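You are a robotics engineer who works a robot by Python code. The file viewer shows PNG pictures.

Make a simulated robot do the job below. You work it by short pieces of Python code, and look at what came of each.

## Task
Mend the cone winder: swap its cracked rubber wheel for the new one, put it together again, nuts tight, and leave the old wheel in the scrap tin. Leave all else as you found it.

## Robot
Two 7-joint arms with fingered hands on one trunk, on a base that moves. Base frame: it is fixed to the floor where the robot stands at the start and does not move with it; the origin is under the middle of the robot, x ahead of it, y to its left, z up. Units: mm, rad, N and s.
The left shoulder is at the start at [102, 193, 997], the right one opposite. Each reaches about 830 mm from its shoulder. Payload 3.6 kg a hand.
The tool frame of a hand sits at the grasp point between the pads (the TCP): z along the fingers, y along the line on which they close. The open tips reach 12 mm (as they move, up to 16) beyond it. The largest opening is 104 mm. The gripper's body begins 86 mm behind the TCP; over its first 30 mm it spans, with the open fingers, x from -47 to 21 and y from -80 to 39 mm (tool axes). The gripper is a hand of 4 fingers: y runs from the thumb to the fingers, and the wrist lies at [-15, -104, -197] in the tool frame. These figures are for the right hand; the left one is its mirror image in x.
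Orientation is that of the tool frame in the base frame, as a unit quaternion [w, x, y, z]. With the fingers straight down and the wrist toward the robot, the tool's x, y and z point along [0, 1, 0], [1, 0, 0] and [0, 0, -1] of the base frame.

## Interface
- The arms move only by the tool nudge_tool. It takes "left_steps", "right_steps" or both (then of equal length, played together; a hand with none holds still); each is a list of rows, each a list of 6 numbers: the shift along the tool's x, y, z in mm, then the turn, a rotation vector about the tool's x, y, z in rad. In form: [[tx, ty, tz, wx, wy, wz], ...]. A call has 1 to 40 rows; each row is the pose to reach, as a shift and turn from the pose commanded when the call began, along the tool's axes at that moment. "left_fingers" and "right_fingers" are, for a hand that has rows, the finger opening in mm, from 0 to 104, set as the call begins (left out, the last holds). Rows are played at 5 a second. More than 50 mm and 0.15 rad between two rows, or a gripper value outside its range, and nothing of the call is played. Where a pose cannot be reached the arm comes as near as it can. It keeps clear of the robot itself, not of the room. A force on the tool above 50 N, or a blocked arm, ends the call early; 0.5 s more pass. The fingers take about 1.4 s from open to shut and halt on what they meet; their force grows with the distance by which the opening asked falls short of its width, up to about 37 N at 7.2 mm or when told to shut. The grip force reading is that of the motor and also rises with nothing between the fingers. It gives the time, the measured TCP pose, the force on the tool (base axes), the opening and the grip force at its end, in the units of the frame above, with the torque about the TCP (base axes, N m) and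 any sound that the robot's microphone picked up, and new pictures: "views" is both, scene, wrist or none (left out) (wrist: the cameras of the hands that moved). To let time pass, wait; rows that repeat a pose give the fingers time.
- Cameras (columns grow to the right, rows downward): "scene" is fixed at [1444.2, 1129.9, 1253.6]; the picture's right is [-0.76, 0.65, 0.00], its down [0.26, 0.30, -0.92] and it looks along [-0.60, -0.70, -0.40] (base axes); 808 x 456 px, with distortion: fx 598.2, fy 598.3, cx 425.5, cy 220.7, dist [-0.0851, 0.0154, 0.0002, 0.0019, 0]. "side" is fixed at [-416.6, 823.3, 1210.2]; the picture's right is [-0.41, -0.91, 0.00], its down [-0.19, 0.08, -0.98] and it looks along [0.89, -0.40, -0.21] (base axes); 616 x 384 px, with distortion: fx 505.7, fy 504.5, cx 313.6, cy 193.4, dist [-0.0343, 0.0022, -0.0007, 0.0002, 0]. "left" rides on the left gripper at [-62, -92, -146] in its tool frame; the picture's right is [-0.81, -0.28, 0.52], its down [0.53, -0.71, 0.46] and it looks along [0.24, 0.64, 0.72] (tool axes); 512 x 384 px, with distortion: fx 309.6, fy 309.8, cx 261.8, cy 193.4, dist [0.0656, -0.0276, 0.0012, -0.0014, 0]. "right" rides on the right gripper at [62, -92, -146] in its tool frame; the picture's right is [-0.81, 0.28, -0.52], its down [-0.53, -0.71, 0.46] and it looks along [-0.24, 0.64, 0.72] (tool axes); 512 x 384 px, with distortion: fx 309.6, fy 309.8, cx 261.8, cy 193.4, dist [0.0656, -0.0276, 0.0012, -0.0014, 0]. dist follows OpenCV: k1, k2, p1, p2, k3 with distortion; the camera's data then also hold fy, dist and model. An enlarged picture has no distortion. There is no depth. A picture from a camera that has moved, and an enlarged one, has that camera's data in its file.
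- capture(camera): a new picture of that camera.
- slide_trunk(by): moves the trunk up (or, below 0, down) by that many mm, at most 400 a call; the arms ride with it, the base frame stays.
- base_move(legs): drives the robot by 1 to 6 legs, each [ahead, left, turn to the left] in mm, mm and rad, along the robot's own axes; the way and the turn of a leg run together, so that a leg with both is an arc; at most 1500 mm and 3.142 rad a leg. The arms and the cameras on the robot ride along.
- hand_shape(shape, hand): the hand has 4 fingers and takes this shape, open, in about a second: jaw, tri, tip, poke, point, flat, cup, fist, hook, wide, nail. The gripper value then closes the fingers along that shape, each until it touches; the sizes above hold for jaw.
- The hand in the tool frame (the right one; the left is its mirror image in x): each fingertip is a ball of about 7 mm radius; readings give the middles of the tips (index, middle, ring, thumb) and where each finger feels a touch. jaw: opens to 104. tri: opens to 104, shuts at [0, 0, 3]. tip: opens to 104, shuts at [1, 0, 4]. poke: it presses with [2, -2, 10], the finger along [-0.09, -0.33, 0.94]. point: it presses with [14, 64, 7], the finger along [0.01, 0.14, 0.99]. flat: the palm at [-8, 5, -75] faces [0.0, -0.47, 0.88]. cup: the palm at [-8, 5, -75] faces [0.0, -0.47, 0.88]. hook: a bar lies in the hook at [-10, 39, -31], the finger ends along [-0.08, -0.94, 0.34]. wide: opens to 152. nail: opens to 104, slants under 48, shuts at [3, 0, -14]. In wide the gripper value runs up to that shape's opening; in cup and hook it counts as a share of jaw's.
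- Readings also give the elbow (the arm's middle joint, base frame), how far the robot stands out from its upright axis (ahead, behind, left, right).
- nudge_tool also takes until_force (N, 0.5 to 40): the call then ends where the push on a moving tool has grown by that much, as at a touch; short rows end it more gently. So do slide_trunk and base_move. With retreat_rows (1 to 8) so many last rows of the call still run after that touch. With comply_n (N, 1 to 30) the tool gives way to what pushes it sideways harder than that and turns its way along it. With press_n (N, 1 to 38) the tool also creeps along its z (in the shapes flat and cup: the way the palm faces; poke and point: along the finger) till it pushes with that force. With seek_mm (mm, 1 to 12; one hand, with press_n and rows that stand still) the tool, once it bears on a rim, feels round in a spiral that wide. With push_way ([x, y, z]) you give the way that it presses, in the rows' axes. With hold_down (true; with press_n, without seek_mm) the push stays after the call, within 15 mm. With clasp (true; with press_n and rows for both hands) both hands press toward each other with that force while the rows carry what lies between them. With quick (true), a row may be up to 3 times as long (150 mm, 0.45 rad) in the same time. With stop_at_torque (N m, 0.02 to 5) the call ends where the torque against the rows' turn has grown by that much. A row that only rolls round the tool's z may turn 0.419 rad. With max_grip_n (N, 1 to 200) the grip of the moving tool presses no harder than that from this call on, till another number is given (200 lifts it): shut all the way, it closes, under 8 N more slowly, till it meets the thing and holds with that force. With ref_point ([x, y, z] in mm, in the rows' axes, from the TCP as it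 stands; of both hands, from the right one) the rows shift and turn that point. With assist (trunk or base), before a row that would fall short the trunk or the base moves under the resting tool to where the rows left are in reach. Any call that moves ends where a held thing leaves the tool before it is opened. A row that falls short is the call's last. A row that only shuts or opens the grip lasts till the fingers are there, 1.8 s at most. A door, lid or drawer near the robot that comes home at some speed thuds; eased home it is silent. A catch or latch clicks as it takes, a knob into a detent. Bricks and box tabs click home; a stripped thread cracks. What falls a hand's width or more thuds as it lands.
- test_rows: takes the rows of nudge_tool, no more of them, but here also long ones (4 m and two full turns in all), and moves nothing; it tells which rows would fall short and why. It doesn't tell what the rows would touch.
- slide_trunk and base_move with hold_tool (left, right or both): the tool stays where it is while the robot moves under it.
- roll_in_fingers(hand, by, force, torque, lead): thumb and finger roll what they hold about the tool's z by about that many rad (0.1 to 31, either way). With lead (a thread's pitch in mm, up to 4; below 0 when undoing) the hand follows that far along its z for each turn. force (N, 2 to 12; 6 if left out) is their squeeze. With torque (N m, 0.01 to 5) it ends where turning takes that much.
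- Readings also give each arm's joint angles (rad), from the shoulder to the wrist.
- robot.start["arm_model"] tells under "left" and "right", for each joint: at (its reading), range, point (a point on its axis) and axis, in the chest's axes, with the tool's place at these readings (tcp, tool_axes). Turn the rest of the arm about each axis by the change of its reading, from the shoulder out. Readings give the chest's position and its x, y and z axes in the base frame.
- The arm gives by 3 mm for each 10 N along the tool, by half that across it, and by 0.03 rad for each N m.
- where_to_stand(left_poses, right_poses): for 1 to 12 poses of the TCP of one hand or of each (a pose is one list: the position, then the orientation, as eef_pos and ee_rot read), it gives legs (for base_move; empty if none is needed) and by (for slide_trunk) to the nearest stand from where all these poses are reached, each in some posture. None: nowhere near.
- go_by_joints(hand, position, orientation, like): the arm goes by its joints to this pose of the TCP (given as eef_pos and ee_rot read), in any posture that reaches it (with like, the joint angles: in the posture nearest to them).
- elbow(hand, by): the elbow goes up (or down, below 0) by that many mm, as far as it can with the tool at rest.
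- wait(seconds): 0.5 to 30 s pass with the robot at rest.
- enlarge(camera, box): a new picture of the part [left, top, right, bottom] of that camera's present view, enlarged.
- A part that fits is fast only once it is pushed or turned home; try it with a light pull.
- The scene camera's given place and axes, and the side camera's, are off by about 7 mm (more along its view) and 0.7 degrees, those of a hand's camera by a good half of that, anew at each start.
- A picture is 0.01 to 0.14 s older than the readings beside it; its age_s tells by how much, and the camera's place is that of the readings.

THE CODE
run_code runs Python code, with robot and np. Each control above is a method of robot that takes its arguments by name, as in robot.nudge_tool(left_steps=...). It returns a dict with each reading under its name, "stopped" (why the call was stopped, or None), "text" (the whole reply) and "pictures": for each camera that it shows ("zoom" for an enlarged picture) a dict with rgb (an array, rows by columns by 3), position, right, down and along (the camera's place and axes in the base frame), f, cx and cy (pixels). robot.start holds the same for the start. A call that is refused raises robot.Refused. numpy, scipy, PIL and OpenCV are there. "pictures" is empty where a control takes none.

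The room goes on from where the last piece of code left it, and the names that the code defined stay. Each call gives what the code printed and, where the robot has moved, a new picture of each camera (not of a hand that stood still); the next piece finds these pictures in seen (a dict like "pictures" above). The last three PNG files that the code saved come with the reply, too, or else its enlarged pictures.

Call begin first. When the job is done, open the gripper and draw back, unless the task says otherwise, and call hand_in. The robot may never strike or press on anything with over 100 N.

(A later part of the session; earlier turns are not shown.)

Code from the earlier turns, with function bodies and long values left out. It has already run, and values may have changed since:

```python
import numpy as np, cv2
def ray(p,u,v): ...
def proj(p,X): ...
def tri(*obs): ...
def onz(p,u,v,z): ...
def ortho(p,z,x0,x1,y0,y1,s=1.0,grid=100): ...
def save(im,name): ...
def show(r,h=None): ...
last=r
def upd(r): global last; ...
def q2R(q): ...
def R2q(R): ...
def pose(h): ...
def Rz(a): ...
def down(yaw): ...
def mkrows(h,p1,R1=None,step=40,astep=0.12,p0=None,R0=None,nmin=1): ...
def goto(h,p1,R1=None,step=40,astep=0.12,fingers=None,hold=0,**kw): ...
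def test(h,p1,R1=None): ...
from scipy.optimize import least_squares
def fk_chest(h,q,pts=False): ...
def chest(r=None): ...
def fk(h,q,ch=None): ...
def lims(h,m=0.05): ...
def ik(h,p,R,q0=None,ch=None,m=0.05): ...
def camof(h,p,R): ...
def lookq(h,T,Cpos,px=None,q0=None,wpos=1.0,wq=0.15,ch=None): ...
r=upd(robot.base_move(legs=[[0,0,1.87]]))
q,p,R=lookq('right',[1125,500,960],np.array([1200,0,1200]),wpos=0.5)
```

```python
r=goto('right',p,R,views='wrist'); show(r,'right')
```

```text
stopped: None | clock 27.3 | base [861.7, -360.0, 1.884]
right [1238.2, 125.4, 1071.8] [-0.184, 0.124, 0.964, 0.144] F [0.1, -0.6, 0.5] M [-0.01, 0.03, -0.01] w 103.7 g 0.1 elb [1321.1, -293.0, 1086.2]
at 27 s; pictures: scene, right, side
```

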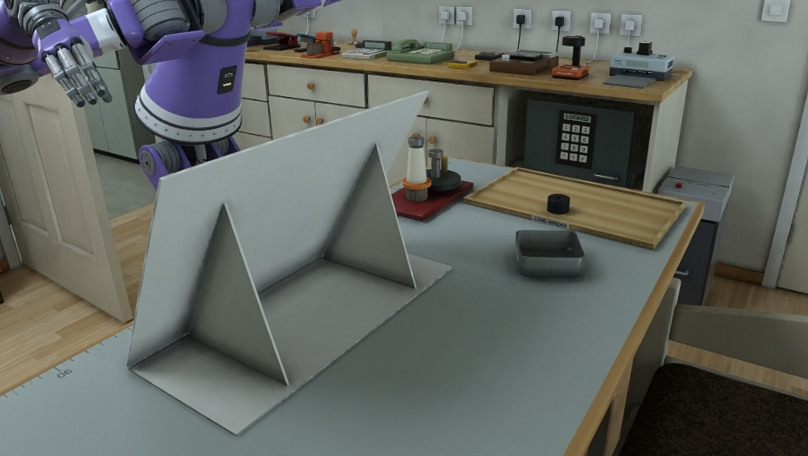

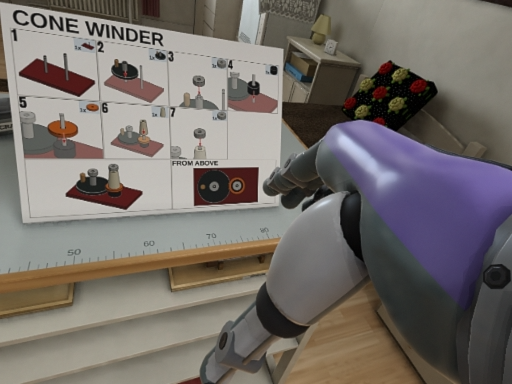

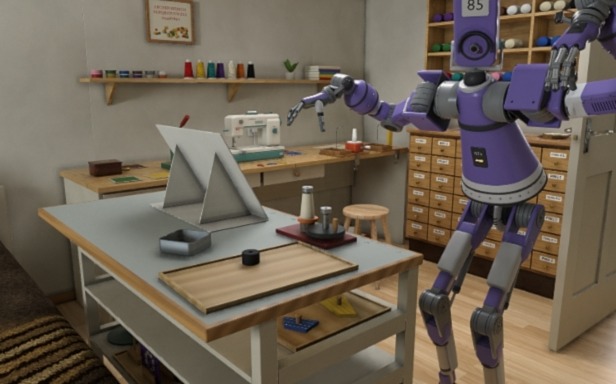

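```python
def zoom(cam,box):
    return robot.enlarge(camera=cam,box=[int(b) for b in box])['pictures']['zoom']
def zc(cam,u,v,w):
    H,W={'scene':(456,808),'side':(384,616)}.get(cam,(384,512)); h=w*H/W
    l=int(np.clip(u-w/2,0,W-w));t=int(np.clip(v-h/2,0,H-h))
    return zoom(cam,[l,t,l+w,t+h])
ims=[zc('right',*a)['rgb'] for a in [(55,65,100),(135,70,90),(198,80,88),(252,85,88)]]
save(np.vstack([np.hstack(ims[:2]),np.hstack(ims[2:])]),'b1.png')
ims=[zc('right',*a)['rgb'] for a in [(60,128,95),(137,130,88),(200,133,88),(225,185,100)]]
save(np.vstack([np.hstack(ims[:2]),np.hstack(ims[2:])]),'b2.png')
save(zc('right',105,187,100)['rgb'],'b3.png')
```

```text
at 27 s; pictures: b1.png, b2.png, b3.png
```

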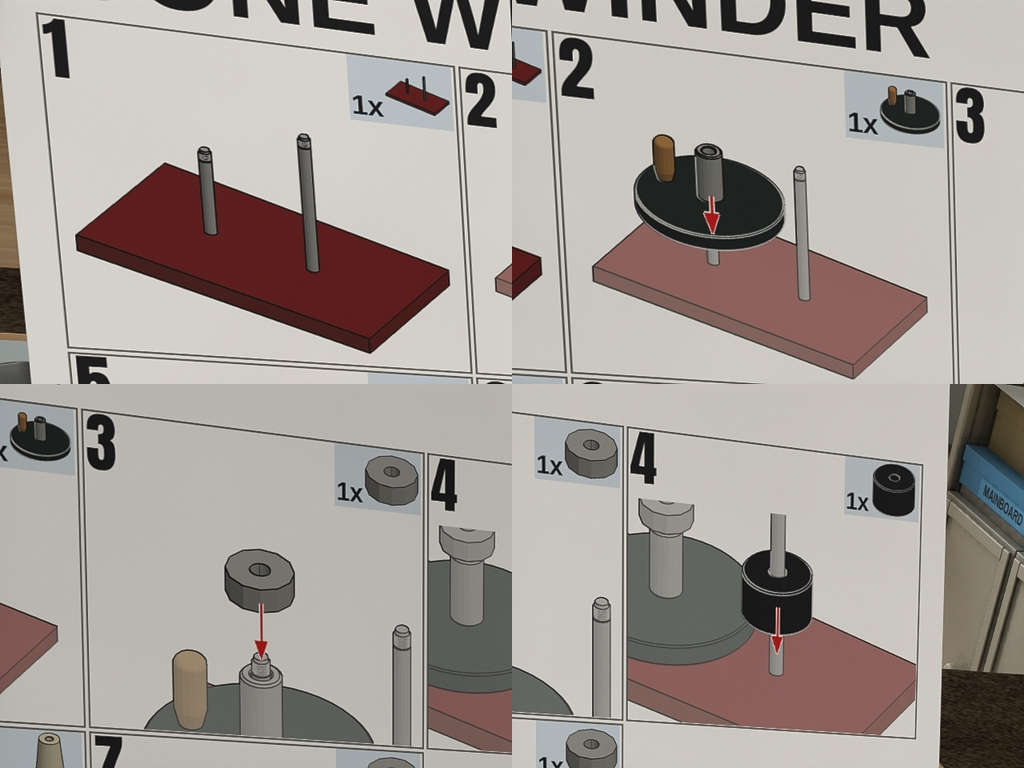

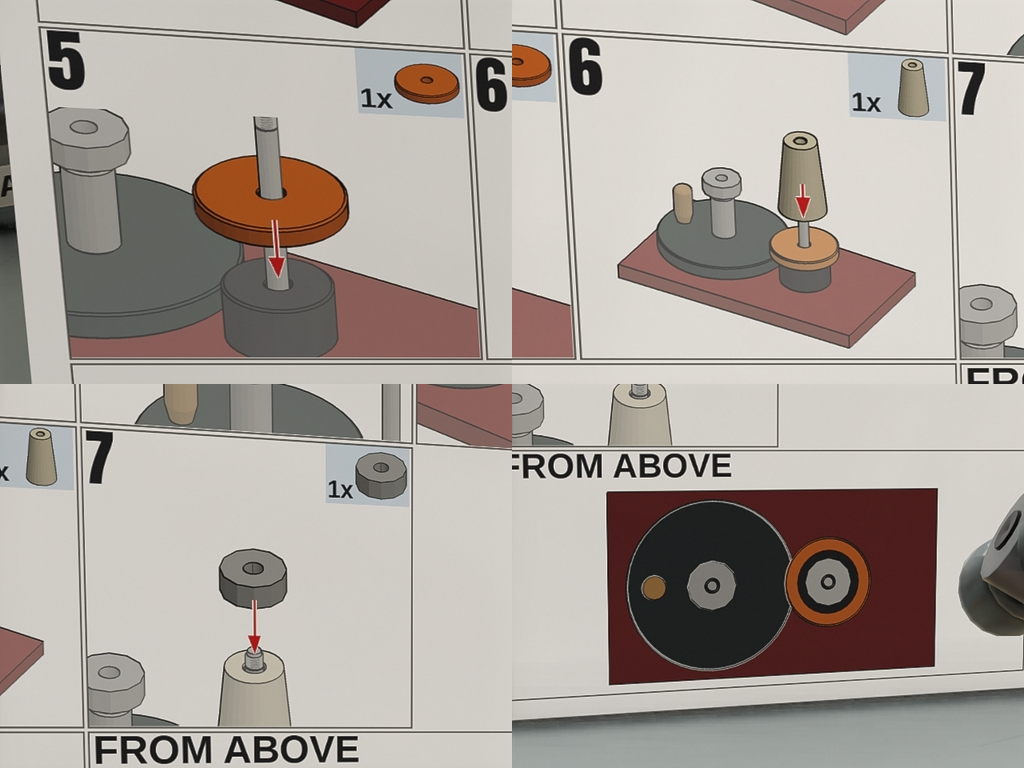

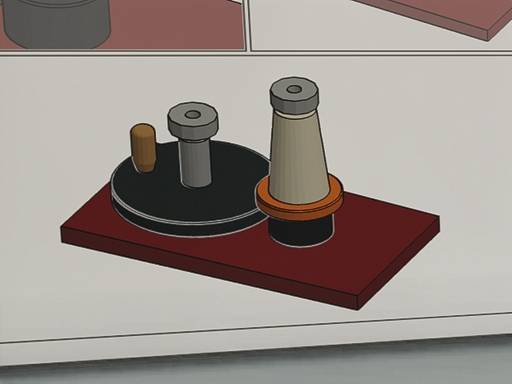

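```python
TH=0.305
U=np.array([np.cos(TH),np.sin(TH),0]);N=np.array([-np.sin(TH),np.cos(TH),0]);Z=np.array([0,0,1.])
O=np.array([510,140,0.])
def W(u,n,z): return O+U*u+N*n+Z*z
def T(p): d=np.array(p)-O; return np.array([d@U,d@N,d[2]]).round(1)
HD=TH+np.pi/2
r=goto('right',W(400,-170,1130),down(HD)); show(r,'right')
r=goto('left',W(-20,-190,1150),down(HD)); show(r,'left')
r=upd(robot.base_move(legs=[[230,0,0]])); show(r); print(r['stands out'],T(list(r['robot x, y, heading'][:2])+[0]))
```

```text
stopped: None | clock 29.4 | base [861.6, -360.0, 1.884]
right [938.1, 97.6, 1128.2] [0.006, -0.152, 0.988, 0.0] F [-0.5, -0.3, 0.8] M [-0.03, 0.02, 0.0] w 103.7 g 0.0 elb [1253.6, -28.1, 1230.0]
stopped: None | clock 30.9 | base [861.7, -359.9, 1.884]
left [550.1, -47.9, 1148.4] [-0.002, -0.154, 0.988, 0.0] F [-0.1, 0.2, 0.4] M [0.0, 0.01, -0.02] w 103.7 g 0.1 elb [414.1, -395.8, 1351.7]
stopped: None | clock 33.0 | base [792.7, -144.4, 1.896]
left [476.8, 164.7, 1148.3] [0.0, -0.158, 0.987, 0.001] F [-1.0, 0.2, 0.2] M [0.0, -0.02, 0.02] w 103.7 g 0.0 elb [341.4, -182.3, 1348.9]
right [864.1, 312.9, 1129.2] [0.003, -0.157, 0.988, 0.0] F [-0.5, -1.2, 0.2] M [-0.01, -0.01, -0.03] w 103.7 g 0.0 elb [1179.6, 192.9, 1229.2]
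[485.0, 260.0, 516.0, 538.0] [ 184.2 -356.2    0. ]
at 33 s; pictures: scene, right, left, side
```

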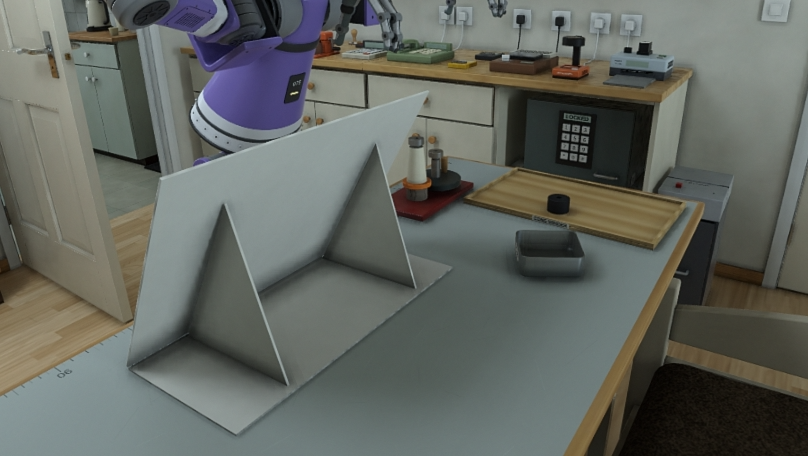

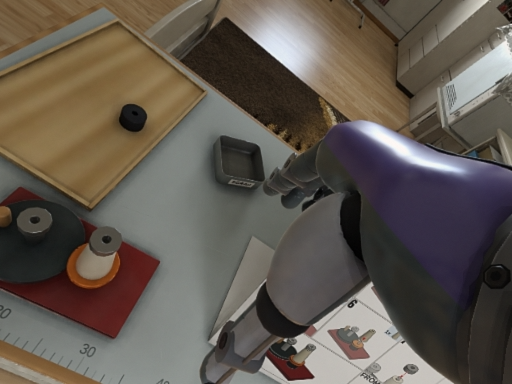

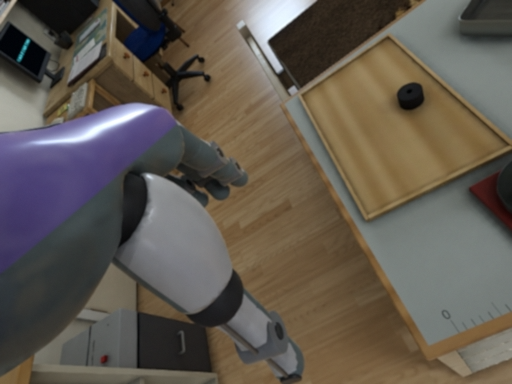

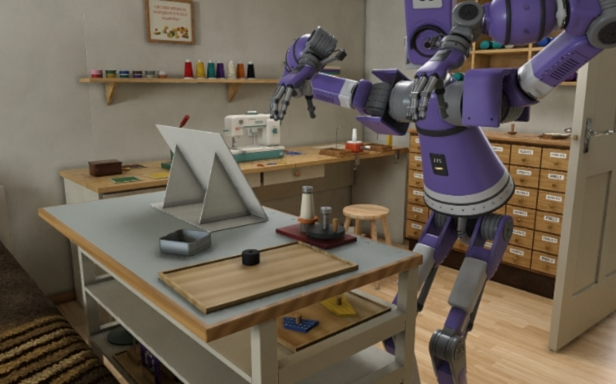

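```python
NUT1=np.array([766,319,957.]);NUT2=np.array([699,298,915.]);WH=np.array([599,521,860.])
def snap(cam,X,w=90):
    p=robot.capture(camera=cam)['pictures'][cam]
    u,v=proj(p,X); z=zc(cam,u,v,w); 
    z=dict(z); z['cam']=cam
    if cam in('left','right'): z['tcp']=pose(cam)
    return z
def mosaic(zs,name,cols=3,scale=1.0):
    ims=[cv2.resize(z['rgb'] if isinstance(z,dict) else z,None,fx=scale,fy=scale) for z in zs]
    H=max(i.shape[0] for i in ims);Wd=max(i.shape[1] for i in ims)
    rows=(len(ims)+cols-1)//cols; out=np.zeros((rows*H,cols*Wd,3),np.uint8)
    for k,i in enumerate(ims): out[(k//cols)*H:(k//cols)*H+i.shape[0],(k%cols)*Wd:(k%cols)*Wd+i.shape[1]]=i
    save(out,name)
V=[]
V.append([snap('right',X,86) for X in (NUT1,NUT2,WH)])
for (pp,yaw) in [(W(340,-30,1060),0.0),(W(330,60,1060),0.7),(W(300,0,1040),-0.5)]:
    print(test('right',pp,down(HD+yaw)))
mosaic(V[0],'m.png')
```

```text
right hand would fall short: row 2, 3 (row 2: joint 4 at its end (1 is at the shoulder); short by 35.0 mm and 0.0 rad; the last pose is in reach with the trunk moved by -150.0 mm; with assist the robot looks for a place from which the rows are in reach)
right fingertips at the last pose, as now bent (base frame): [[820.0, 267.0, 1057.0], [836.0, 273.0, 1056.0], [852.0, 278.0, 1060.0], [861.0, 157.0, 1058.0]]
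every row is in reach
right fingertips at the last pose, as now bent (base frame): [[754.0, 322.0, 1057.0], [762.0, 337.0, 1056.0], [771.0, 351.0, 1060.0], [856.0, 264.0, 1058.0]]
right hand would fall short: row 2, 3 (row 2: joint 4 at its end (1 is at the shoulder); short by 26.0 mm and 0.087 rad; the last pose is in reach with the trunk moved by -100.0 mm; with assist the robot looks for a place from which the rows are in reach)
right fingertips at the last pose, as now bent (base frame): [[801.0, 288.0, 1037.0], [818.0, 285.0, 1036.0], [835.0, 282.0, 1040.0], [784.0, 172.0, 1038.0]]
at 33 s; pictures: scene, side, m.png
```

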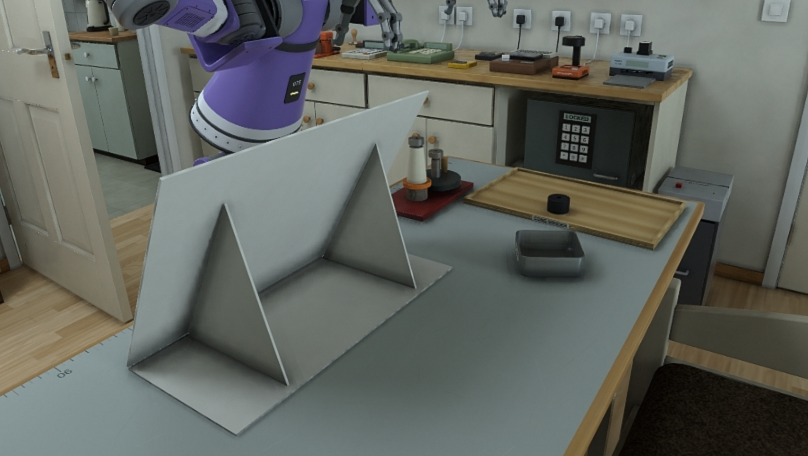

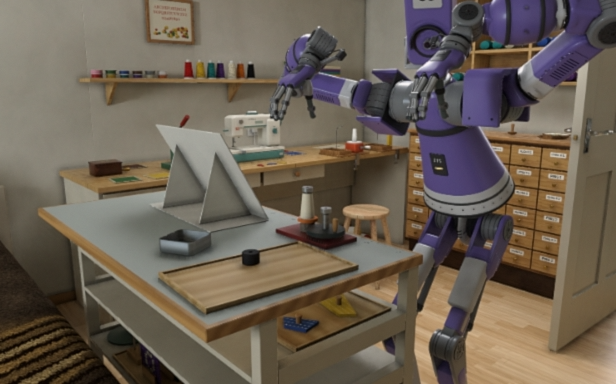

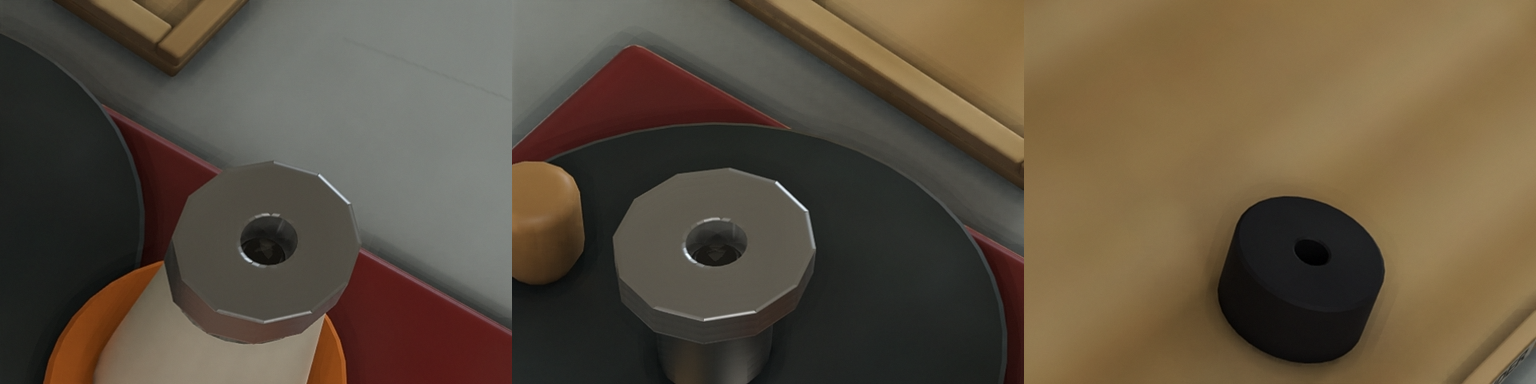

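```python
def best(h,p,R,ch=None,n=6):
    out=[]
    lo,hi=lims(h,0)
    q0=np.array(last[h+'_joint angles'])
    for m in (0.3,0.15,0.02):
        q,e,a=ik(h,p,R,q0,ch,m)
        if e<1 and a<0.01: 
            P=fk(h,q,ch)[2]
            return f'm{m} q{q.round(2)} elb{T(P[3]).round()}'
    return f'NO {e:.0f} {a:.2f} q{q.round(2)}'
print(T(NUT1),T(NUT2),T(WH),T([763,630,858]),T(chest()[0]))
for yaw in (-0.4,0,0.4,0.8,1.2):
    for z in (850,950,1010):
        print('R',yaw,z,best('right',np.r_[NUT1[:2],z],down(HD+yaw)))
for yaw in (0,-0.4,-0.8,-1.2):
    for z in (860,1000):
        print('L',yaw,z,best('left',np.r_[NUT1[:2],z],down(HD+yaw)))
for yaw in (0,0.4,0.8):
    print('R wheel',yaw,best('right',np.r_[WH[:2],845],down(HD+yaw)))
    print('R tin',yaw,best('right',np.r_[763,630,860],down(HD+yaw)))
for yaw in (0,-0.4,-0.8):
    print('L wheel',yaw,best('left',np.r_[WH[:2],845],down(HD+yaw)))
    print('L tin',yaw,best('left',np.r_[763,630,860],down(HD+yaw)))
```

```text
[297.9  93.9 957. ] [227.7  94.  915. ] [199.3 336.7 860. ] [388.5 391.4 858. ] [ 184.4 -300.8 1172.2]
R -0.4 850 m0.15 q[ 1.85  0.71 -1.77  2.25  0.64 -1.69  2.01] elb[ 555.  -29. 1102.]
R -0.4 950 m0.15 q[ 2.1   0.73 -1.67  2.33  0.95 -1.77  1.97] elb[ 559.  -25. 1168.]
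R -0.4 1010 m0.15 q[ 2.26  0.74 -1.61  2.32  1.14 -1.8   1.93] elb[ 560.  -30. 1210.]
R 0 850 m0.15 q[ 1.83  0.87 -1.76  2.3   0.55 -1.39  1.61] elb[ 592.  -59. 1106.]
R 0 950 m0.02 q[ 2.08  0.9  -1.65  2.38  0.88 -1.49  1.55] elb[ 598.  -58. 1164.]
R 0 1010 m0.02 q[ 2.24  0.9  -1.58  2.37  1.09 -1.54  1.5 ] elb[ 598.  -61. 1199.]
R 0.4 850 m0.15 q[ 1.84  1.   -1.75  2.27  0.63 -1.04  1.16] elb[ 619.  -88. 1113.]
R 0.4 950 m0.15 q[ 2.08  1.03 -1.64  2.36  0.97 -1.17  1.07] elb[ 626.  -90. 1162.]
R 0.4 1010 m0.15 q[ 2.21  1.03 -1.55  2.34  1.18 -1.25  1.01] elb[ 626.  -91. 1189.]
R 0.8 850 m0.3 q[ 1.88  1.05 -1.77  2.17  0.95 -0.75  0.56] elb[ 630.  -99. 1124.]
R 0.8 950 m0.15 q[ 2.07  1.1  -1.63  2.25  1.26 -0.93  0.47] elb[ 638. -106. 1161.]
R 0.8 1010 m0.15 q[ 2.16  1.09 -1.52  2.24  1.44 -1.05  0.43] elb[ 637. -106. 1180.]
R 1.2 850 m0.3 q[ 1.82  1.04 -1.66  2.02  1.47 -0.72 -0.24] elb[ 627.  -97. 1115.]
R 1.2 950 m0.3 q[ 1.96  1.08 -1.5   2.1   1.64 -0.94 -0.2 ] elb[ 634. -102. 1146.]
R 1.2 1010 m0.3 q[ 2.04  1.07 -1.39  2.09  1.75 -1.08 -0.18] elb[ 632.  -98. 1163.]
L 0 860 NO 90 0.38 q[-1.13  2.55  1.27  2.19  0.62 -1.03  1.83]
L 0 1000 NO 76 0.38 q[-1.02  2.55  1.57  2.25  0.93 -1.23  1.69]
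L -0.4 860 NO 76 0.29 q[-1.13  2.55  1.26  2.16  0.6  -0.85  1.5 ]
L -0.4 1000 NO 61 0.29 q[-1.04  2.55  1.57  2.22  0.94 -1.07  1.34]
L -0.8 860 NO 66 0.22 q[-1.13  2.55  1.25  2.09  0.7  -0.65  1.09]
L -0.8 1000 NO 49 0.22 q[-1.04  2.55  1.57  2.15  1.08 -0.9   0.91]
L -1.2 860 NO 62 0.19 q[-1.13  2.55  1.26  2.02  1.03 -0.49  0.48]
L -1.2 1000 NO 45 0.19 q[-1.04  2.55  1.57  2.05  1.37 -0.76  0.35]
R wheel 0 m0.3 q[ 1.91  0.21 -1.72  1.04  0.95 -0.97  1.11] elb[ 408.   28. 1110.]
R tin 0 m0.3 q[ 1.9   0.44 -1.62  0.79  1.24 -0.79  0.52] elb[ 478.   13. 1113.]
R wheel 0.4 m0.3 q[ 1.89  0.28 -1.66  1.01  1.18 -0.78  0.53] elb[ 429.   24. 1104.]
R tin 0.4 m0.3 q[ 1.84  0.39 -1.37  0.54  1.55 -0.82 -0.32] elb[ 462.   15. 1099.]
R wheel 0.8 m0.3 q[ 1.8   0.24 -1.43  0.81  1.51 -0.82 -0.3 ] elb[ 418.   21. 1085.]
R tin 0.8 NO 11 0.06 q[ 1.87  0.26 -1.34  0.19  1.91 -0.97 -1.06]
L wheel 0 NO 99 0.32 q[-1.13  2.55  1.28  1.61  0.72 -0.68  1.45]
L tin 0 NO 244 0.57 q[-1.13  2.55  1.33  1.7   0.58 -0.54  1.63]
L wheel -0.4 NO 92 0.26 q[-1.13  2.55  1.27  1.55  0.86 -0.49  1.02]
L tin -0.4 NO 240 0.48 q[-1.13  2.55  1.32  1.67  0.6  -0.4   1.32]
L wheel -0.8 NO 91 0.25 q[-1.13  2.55  1.27  1.49  1.28 -0.36  0.32]
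L tin -0.8 NO 239 0.45 q[-1.13  2.55  1.32  1.64  0.78 -0.27  0.86]
at 33 s; pictures: none, as the robot has not moved
```

```python
r=upd(robot.base_move(legs=[[-45,0,0]])); show(r)
print(last['left_joint angles'])
q,e,a=ik('left',W(20,20,1130),down(HD-0.4),[2.1,0.9,-1.6,2.2,1.0,-1.4,1.3],m=0.15); print(q.round(2),e,a)
r=upd(robot.go_by_joints(hand='left',position=[float(x) for x in W(20,20,1130)],orientation=R2q(down(HD-0.4)),like=[float(x) for x in q])); show(r); print(last['left_joint angles'])
```

```text
stopped: None | clock 34.2 | base [802.8, -182.4, 1.901]
left [491.0, 121.9, 1150.1] [0.0, -0.158, 0.987, 0.002] F [-0.6, -0.3, -0.3] M [0.0, 0.0, 0.0] w 103.7 g 0.1 elb [352.1, -226.8, 1349.9]
right [878.4, 269.5, 1129.1] [0.003, -0.157, 0.988, 0.001] F [0.1, -0.3, -0.7] M [0.06, 0.02, 0.0] w 103.7 g 0.1 elb [1191.0, 149.7, 1230.3]
[0.456, 2.166, 0.606, 2.361, 1.784, -1.133, 1.103]
[ 2.36  1.11 -1.27  2.26  1.59 -1.45  0.78] 0.00034899604421539883 2.4308598928640215e-06
stopped: None | clock 38.0 | base [802.8, -182.5, 1.901]
left [522.3, 165.6, 1132.1] [0.0, 0.047, 0.999, 0.0] F [0.3, -1.1, -0.1] M [0.01, 0.0, 0.01] w 103.7 g 0.0 elb [297.2, -112.7, 1216.7]
right [878.4, 271.9, 1130.6] [0.003, -0.157, 0.988, 0.001] F [0.7, 0.0, 0.1] M [0.02, 0.03, 0.02] w 103.7 g 0.2 elb [1194.7, 147.6, 1233.5]
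[2.276, 1.105, -1.185, 2.267, 1.567, -1.484, 0.782]
at 38 s; pictures: scene, right, left, side
```

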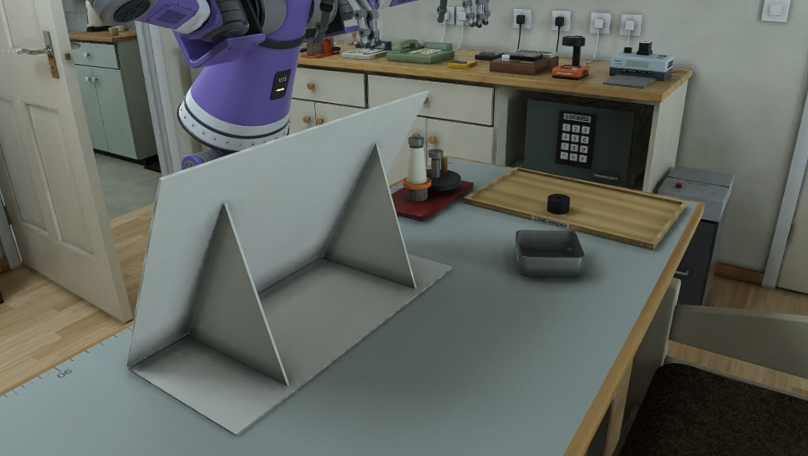

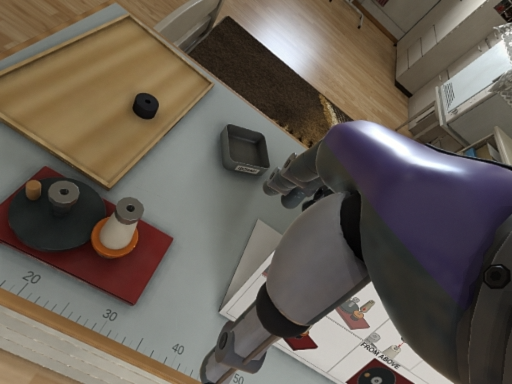

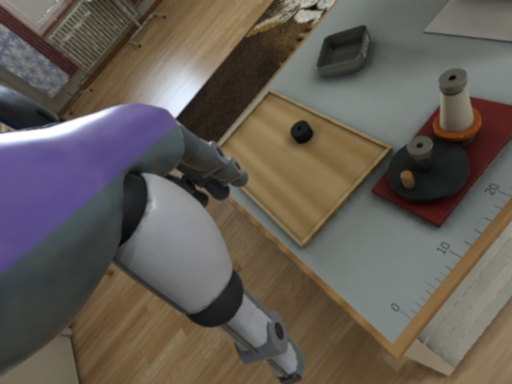

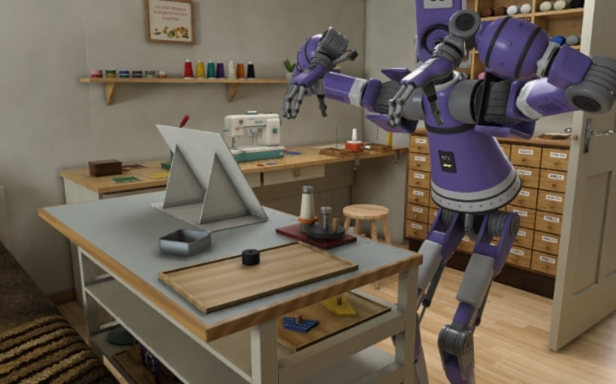

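```python
NUT1=np.array([762,316,955.]);NUT2=np.array([695,295,912.]);WH=np.array([595,519,858.])
def views(cam): return [snap(cam,X,86) for X in (NUT1,NUT2,WH)]
V.append(views('right')); V.append(views('left'))
r=goto('right',W(330,80,1050),down(HD+0.7)); show(r,'right'); V.append(views('right'))
r=goto('right',W(310,50,1030),down(HD-0.2)); show(r,'right'); V.append(views('right'))
mosaic(V[1]+V[2],'m1.png');mosaic(V[3]+V[4],'m2.png')
```

```text
stopped: None | clock 39.9 | base [802.9, -182.5, 1.901]
right [801.8, 316.4, 1048.4] [0.001, -0.482, 0.876, 0.0] F [0.6, -0.7, 0.5] M [-0.02, 0.03, 0.04] w 103.7 g 0.0 elb [1166.3, 181.6, 1192.8]
stopped: None | clock 41.9 | base [802.8, -182.5, 1.901]
right [787.5, 279.3, 1030.6] [-0.003, -0.051, 0.999, -0.001] F [-0.3, -1.0, 0.4] M [-0.02, -0.02, 0.02] w 103.7 g 0.0 elb [1097.7, 219.9, 1218.0]
at 42 s; pictures: scene, right, side, m1.png, m2.png
```

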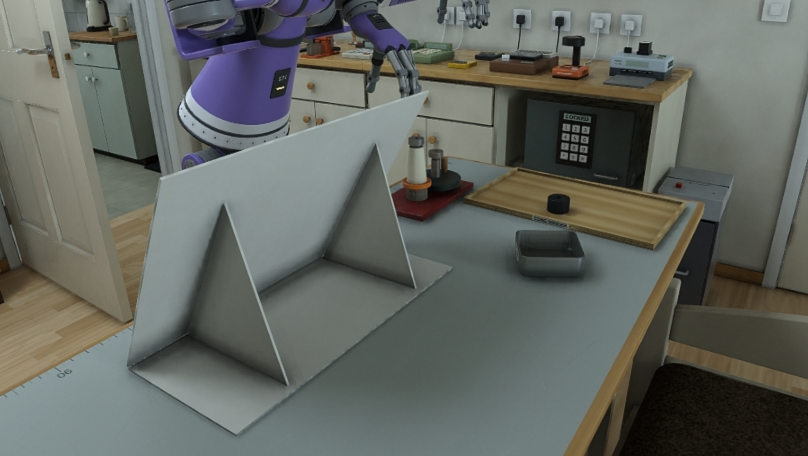

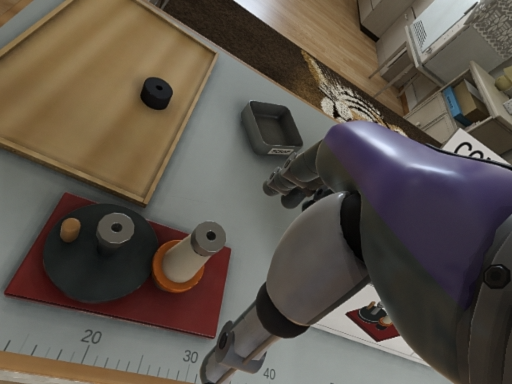

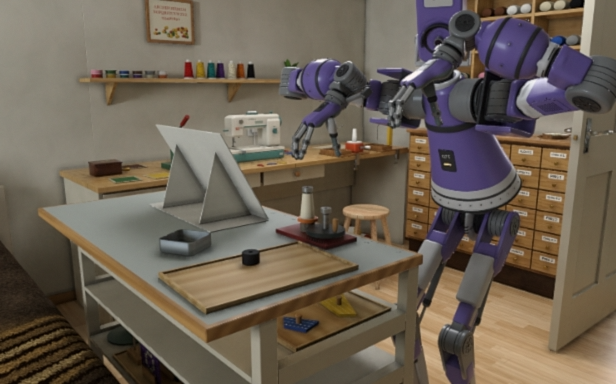

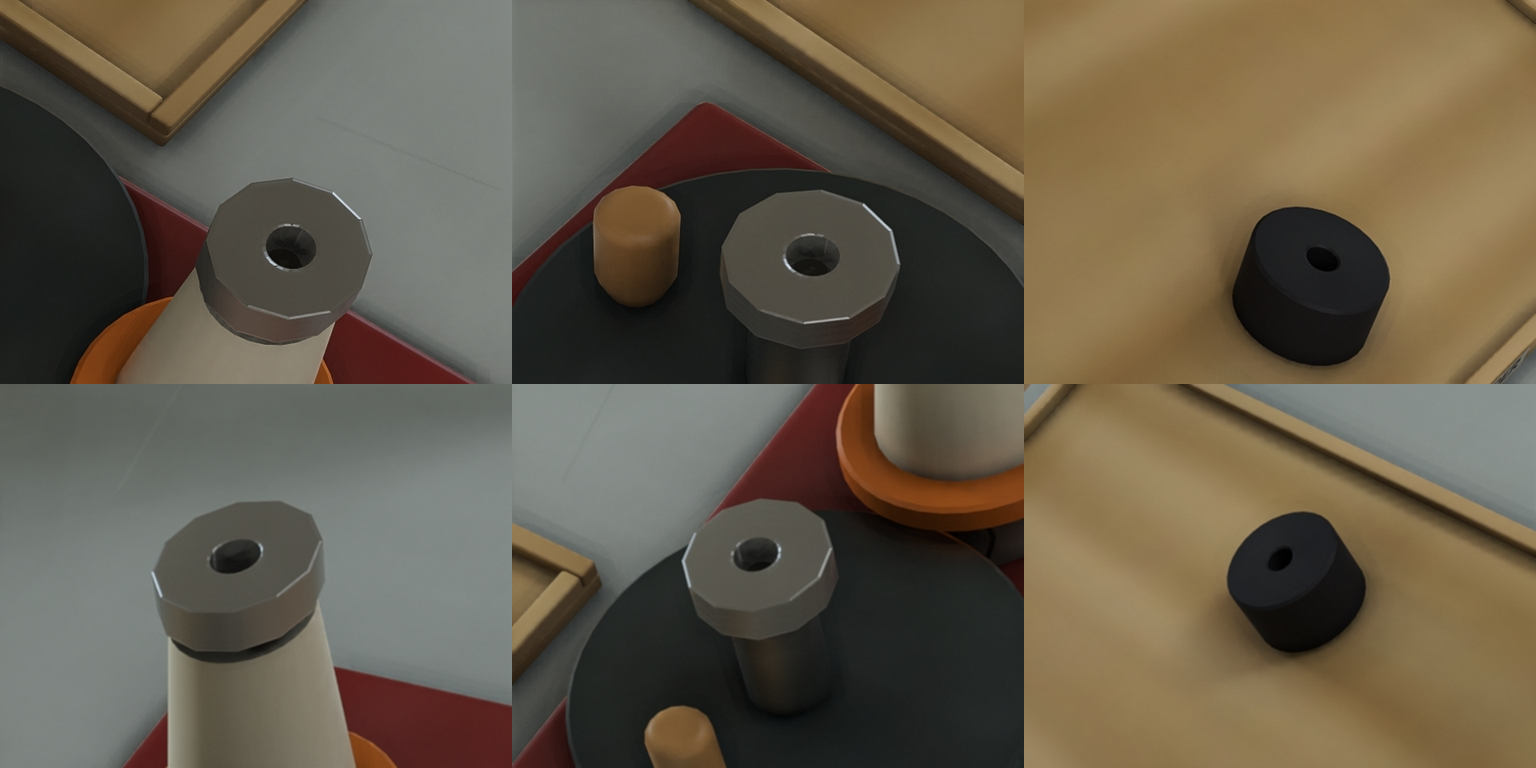

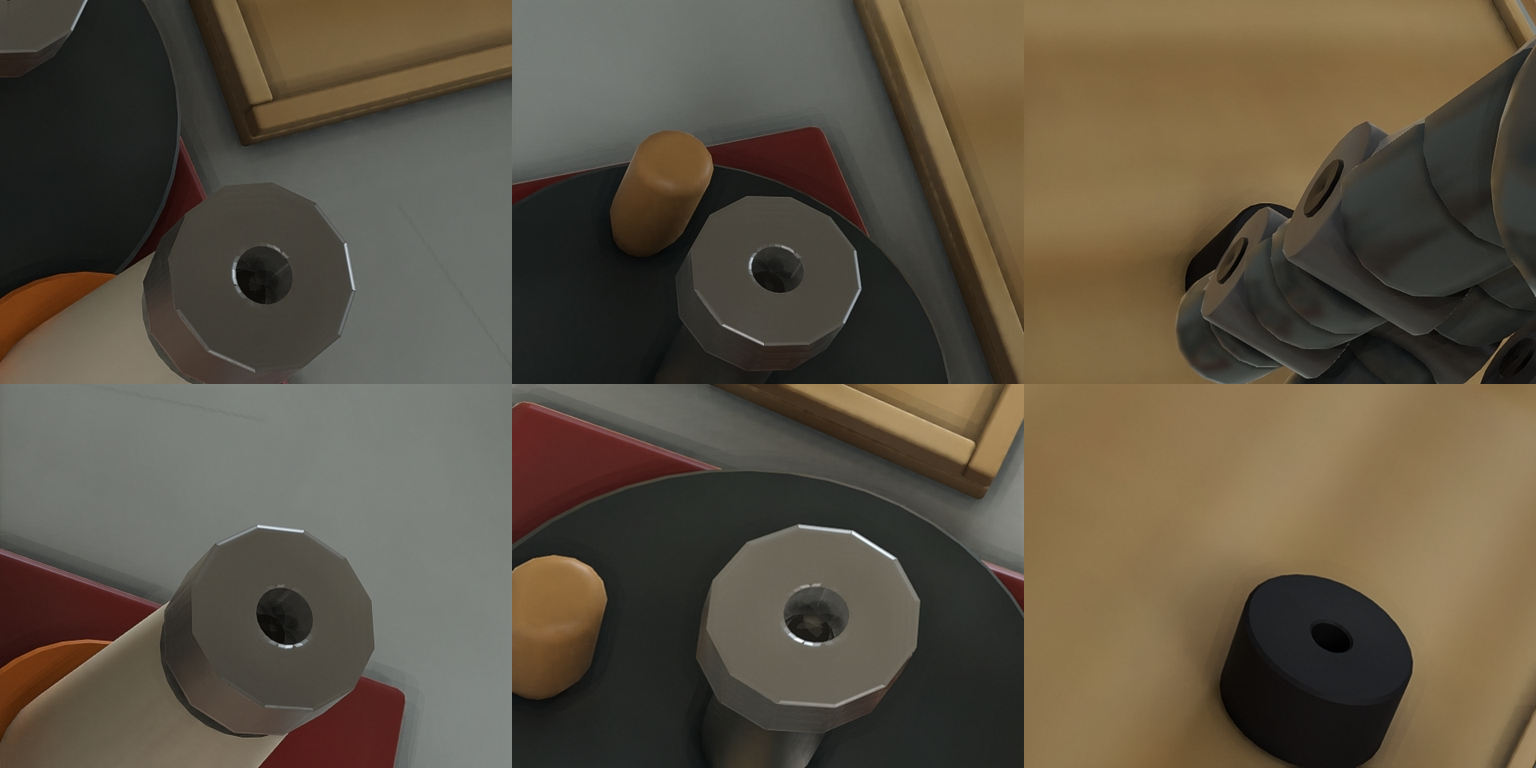

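```python
PX={0:[(268,239),(203,242),(288,252)],1:[(290,247),(299,255),(299,258)],2:[(236,172),(244,169),(256,174)],3:[(262,274),(264,268),None],4:[(285,232),(304,230),(308,252)]}
q,p,R=lookq('right',W(265,95,890),W(400,-150,990),px=(140,170),wpos=1.0); print(T(p)); print(test('right',p,R))
ql,pl,Rl=lookq('left',W(265,95,890),W(120,-130,1000),px=(380,170),wpos=1.0); print(T(pl)); print(test('left',pl,Rl))
```

```text
q [ 1.72  1.56 -2.08  2.39 -0.85 -0.62  2.5 ] tcp [877. 272. 890.] z [-0.58  0.26 -0.77] y [-0.23  0.85  0.47] cam [935. 127. 987.] err 0.007 elbow [1256.   63. 1149.] wrist [1028.  137.  987.]
[389.8  15.2 890.2]
right hand would fall short: row 1, 2, 3, 4 (row 1: joint 4 at its end (1 is at the shoulder); short by 6.0 mm and 0.017 rad; another posture of the arm reaches the last pose; with assist the robot looks for a place from which the rows are in reach)
right fingertips at the last pose, as now bent (base frame): [[859.0, 319.0, 917.0], [872.0, 327.0, 910.0], [887.0, 334.0, 905.0], [892.0, 221.0, 861.0]]
q [ 1.13  0.95 -1.26  2.39 -0.17 -0.9   1.5 ] tcp [631. 226. 902.] z [ 0.28  0.49 -0.82] y [-0.07  0.87  0.5 ] cam [656.  69. 994.] err 0.009 elbow [ 335. -131. 1014.] wrist [ 569.   39. 1008.]
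[141.4  45.8 902.2]
left hand would fall short: row 3, 4, 5 (row 3: joint 4 at its end (1 is at the shoulder); short by 43.0 mm and 0.105 rad; another posture of the arm reaches the last pose; with assist the robot looks for a place from which the rows are in reach)
left fingertips at the last pose, as now bent (base frame): [[634.0, 278.0, 930.0], [618.0, 281.0, 925.0], [601.0, 281.0, 924.0], [636.0, 177.0, 871.0]]
at 42 s; pictures: scene, side
```

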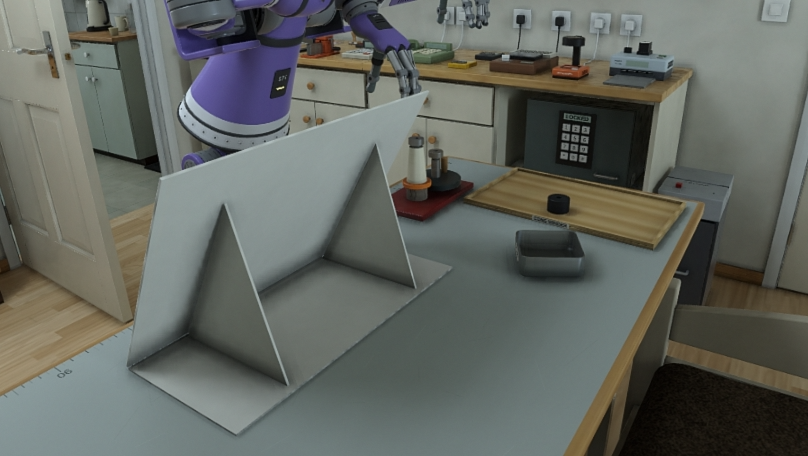

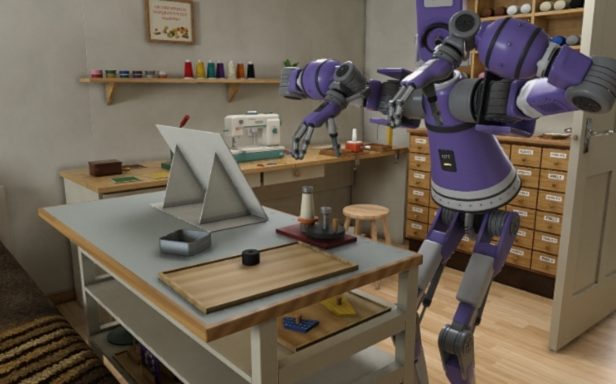

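```python
q,p,R=lookq('right',W(265,95,890),W(480,-70,1080),px=(140,170),wpos=1.0); print(T(p)); print(test('right',p,R))
ql,pl,Rl=lookq('left',W(265,95,890),W(-20,20,1020),px=(380,170),wpos=1.0); print(T(pl)); print(test('left',pl,Rl))
```

```text
q [ 2.07  1.79 -2.06  2.39  1.57 -0.47  1.53] tcp [887. 214. 928.] z [-0.91 -0.24 -0.35] y [ 0.06  0.75 -0.66] cam [ 987.  218. 1081.] err 0.006 elbow [1.275e+03 1.000e+00 1.158e+03] wrist [1065.  173. 1057.]
[381.5 -42.9 928. ]
every row is in reach
right fingertips at the last pose, as now bent (base frame): [[887.0, 259.0, 892.0], [894.0, 249.0, 880.0], [904.0, 240.0, 871.0], [883.0, 169.0, 966.0]]
q [ 1.32  1.13 -1.33  1.96  2.06 -0.5   0.84] tcp [607. 189. 889.] z [ 0.98 -0.03 -0.21] y [-0.1   0.81 -0.58] cam [ 485.  154. 1022.] err 0.006 elbow [ 307. -149. 1071.] wrist [422. 100. 979.]
[107.2  17.2 889. ]
every row is in reach
left fingertips at the last pose, as now bent (base frame): [[606.0, 240.0, 860.0], [603.0, 231.0, 846.0], [596.0, 222.0, 832.0], [615.0, 142.0, 922.0]]
at 42 s; pictures: scene, side
```

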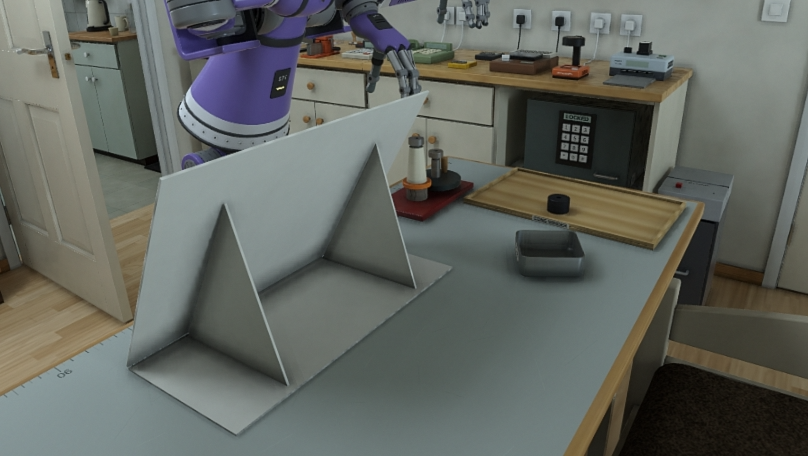

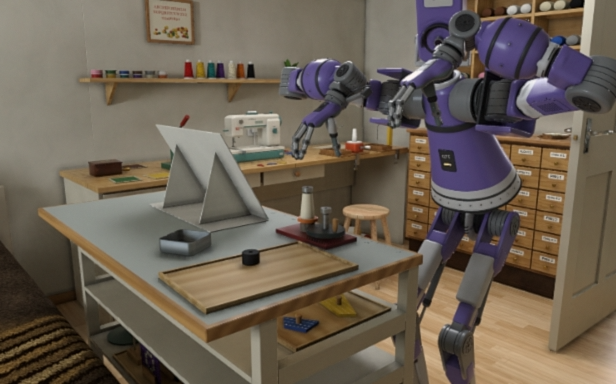

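```python
def handpts(h):
    s=1 if h=='right' else -1
    return np.array([[s*x,y,z] for x in (-47,24) for y,z in ((-68,11),(74,11),(-80,-100),(39,-129),(-140,-200))]+[[s*80,-110,-160]],float)
def lookq(h,Tg,Cpos,px=None,q0=None,wpos=1.0,wq=0.15,ch=None,zmin=870,m=0.2):
    if px is None: px=(150,150) if h=='right' else (370,150)
    lo,hi=lims(h,m); q0=np.clip(np.array(last[h+'_joint angles'] if q0 is None else q0),lo+1e-3,hi-1e-3)
    dc=np.array([(px[0]-261.8)/309.6,(px[1]-193.4)/309.6,1]);dc/=np.linalg.norm(dc)
    ch=ch or chest(); HP=handpts(h)
    def f(q):
        p,R,P=fk(h,q,ch); c,A=camof(h,p,R); d=np.array(Tg)-c; d/=np.linalg.norm(d)
        zz=(p+HP@R.T)[:,2]
        return np.r_[(A@dc-d)*5,(c-Cpos)/100*wpos,(q-q0)*wq,np.minimum(zz-zmin,0)/15,min(P[3][2]-zmin-70,0)/15]
    s=least_squares(f,q0,bounds=(lo,hi)); p,R,P=fk(h,s.x,ch)
    print('q',s.x.round(2),'tcpT',T(p).round(),'z',R[:,2].round(2),'y',R[:,1].round(2),'camT',T(camof(h,p,R)[0]).round(),'err',np.linalg.norm(f(s.x)[:3]/5).round(3),'elbowT',T(P[3]).round(),'wristT',T(P[5]).round(),'zmin',(p+HP@R.T)[:,2].min().round())
    return s.x,p,R
r=goto('right',W(400,20,1060),down(HD+0.3))
r=goto('right',p,R); show(r,'right'); V.append(views('right'))
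ql,pl,Rl=lookq('left',W(265,95,900),W(-40,40,990),px=(390,170),wpos=1.0); print(test('left',pl,Rl))
mosaic(V[5],'m1.png')
```

```text
stopped: None | clock 46.5 | base [802.9, -182.5, 1.901]
right [888.3, 213.1, 927.2] [-0.491, 0.219, 0.793, -0.285] F [0.5, -1.6, 0.8] M [0.0, 0.02, -0.04] w 103.7 g 0.0 elb [1274.0, 3.0, 1165.0]
q [ 1.14  0.73 -0.62  1.57  2.01 -0.91 -0.94] tcpT [ 94. 146. 928.] z [ 0.57  0.28 -0.77] y [0.54 0.57 0.61] camT [-39.  39. 995.] err 0.006 elbowT [-206. -170.  980.] wristT [-107.  100. 1014.] zmin 870.0
every row is in reach
left fingertips at the last pose, as now bent (base frame): [[594.0, 338.0, 962.0], [584.0, 352.0, 959.0], [572.0, 364.0, 960.0], [526.0, 275.0, 891.0]]
at 47 s; pictures: scene, right, side, m1.png
```

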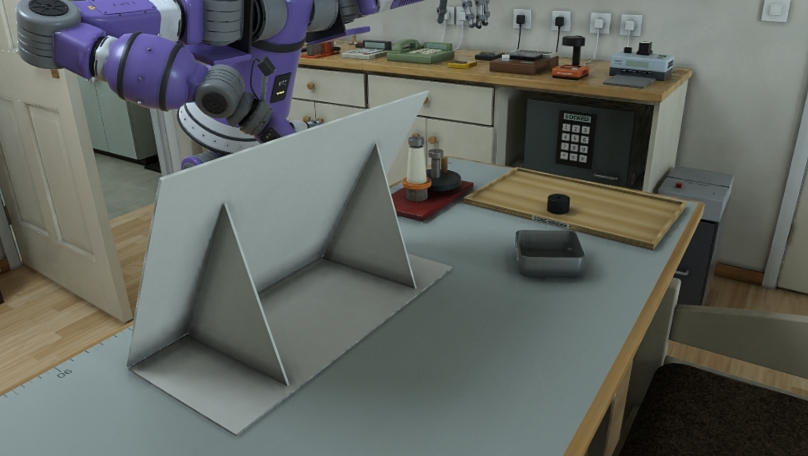

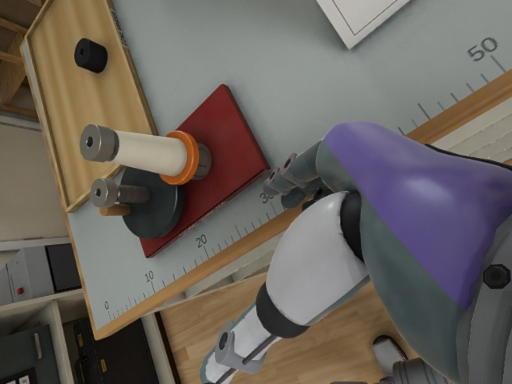

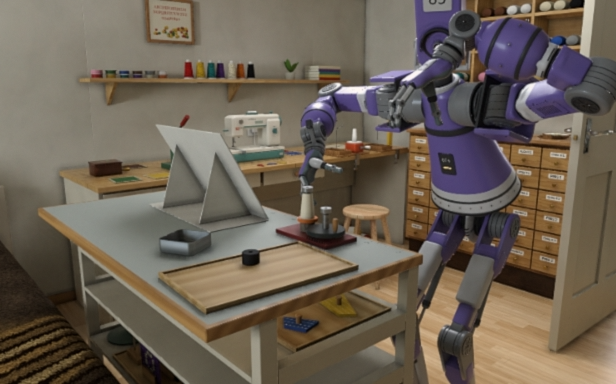

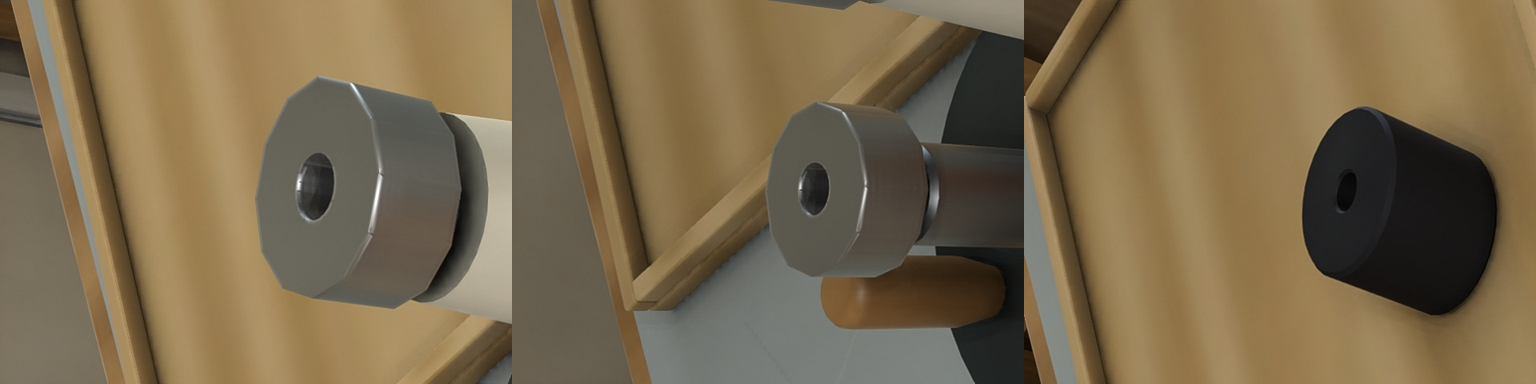

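```python
PX[5]=[(315,187),(302,189),(323,191)]
stackR=snap('right',[762,316,895],170)
r=goto('right',W(420,20,1060),down(HD+0.3)); show(r,'right')
r=goto('left',pl,Rl); show(r,'left'); V.append(views('left'))
stackL=snap('left',[762,316,895],190)
V.append([snap('scene',X,135) for X in (NUT1,NUT2,WH)]);V.append([snap('side',X,103) for X in (NUT1,NUT2,WH)])
mosaic(V[6],'m1.png');mosaic([V[7][0],V[7][2],V[8][0],V[8][2]],'m2.png',2);mosaic([stackR,stackL],'m3.png',2,1.5)
```

```text
stopped: None | clock 49.7 | base [802.8, -182.5, 1.901]
right [905.0, 285.8, 1059.6] [0.002, -0.3, 0.954, 0.002] F [0.1, -0.3, 1.1] M [-0.02, 0.02, 0.01] w 103.7 g 0.0 elb [1233.3, 105.7, 1173.5]
stopped: None | clock 52.0 | base [802.9, -182.5, 1.901]
left [559.9, 311.0, 928.6] [0.216, 0.384, 0.859, 0.261] F [0.0, -0.2, -0.3] M [-0.02, -0.01, -0.01] w 103.7 g 0.1 elb [333.9, -78.0, 1026.9]
at 52 s; pictures: scene, right, left, side, m1.png, m2.png, m3.png
```

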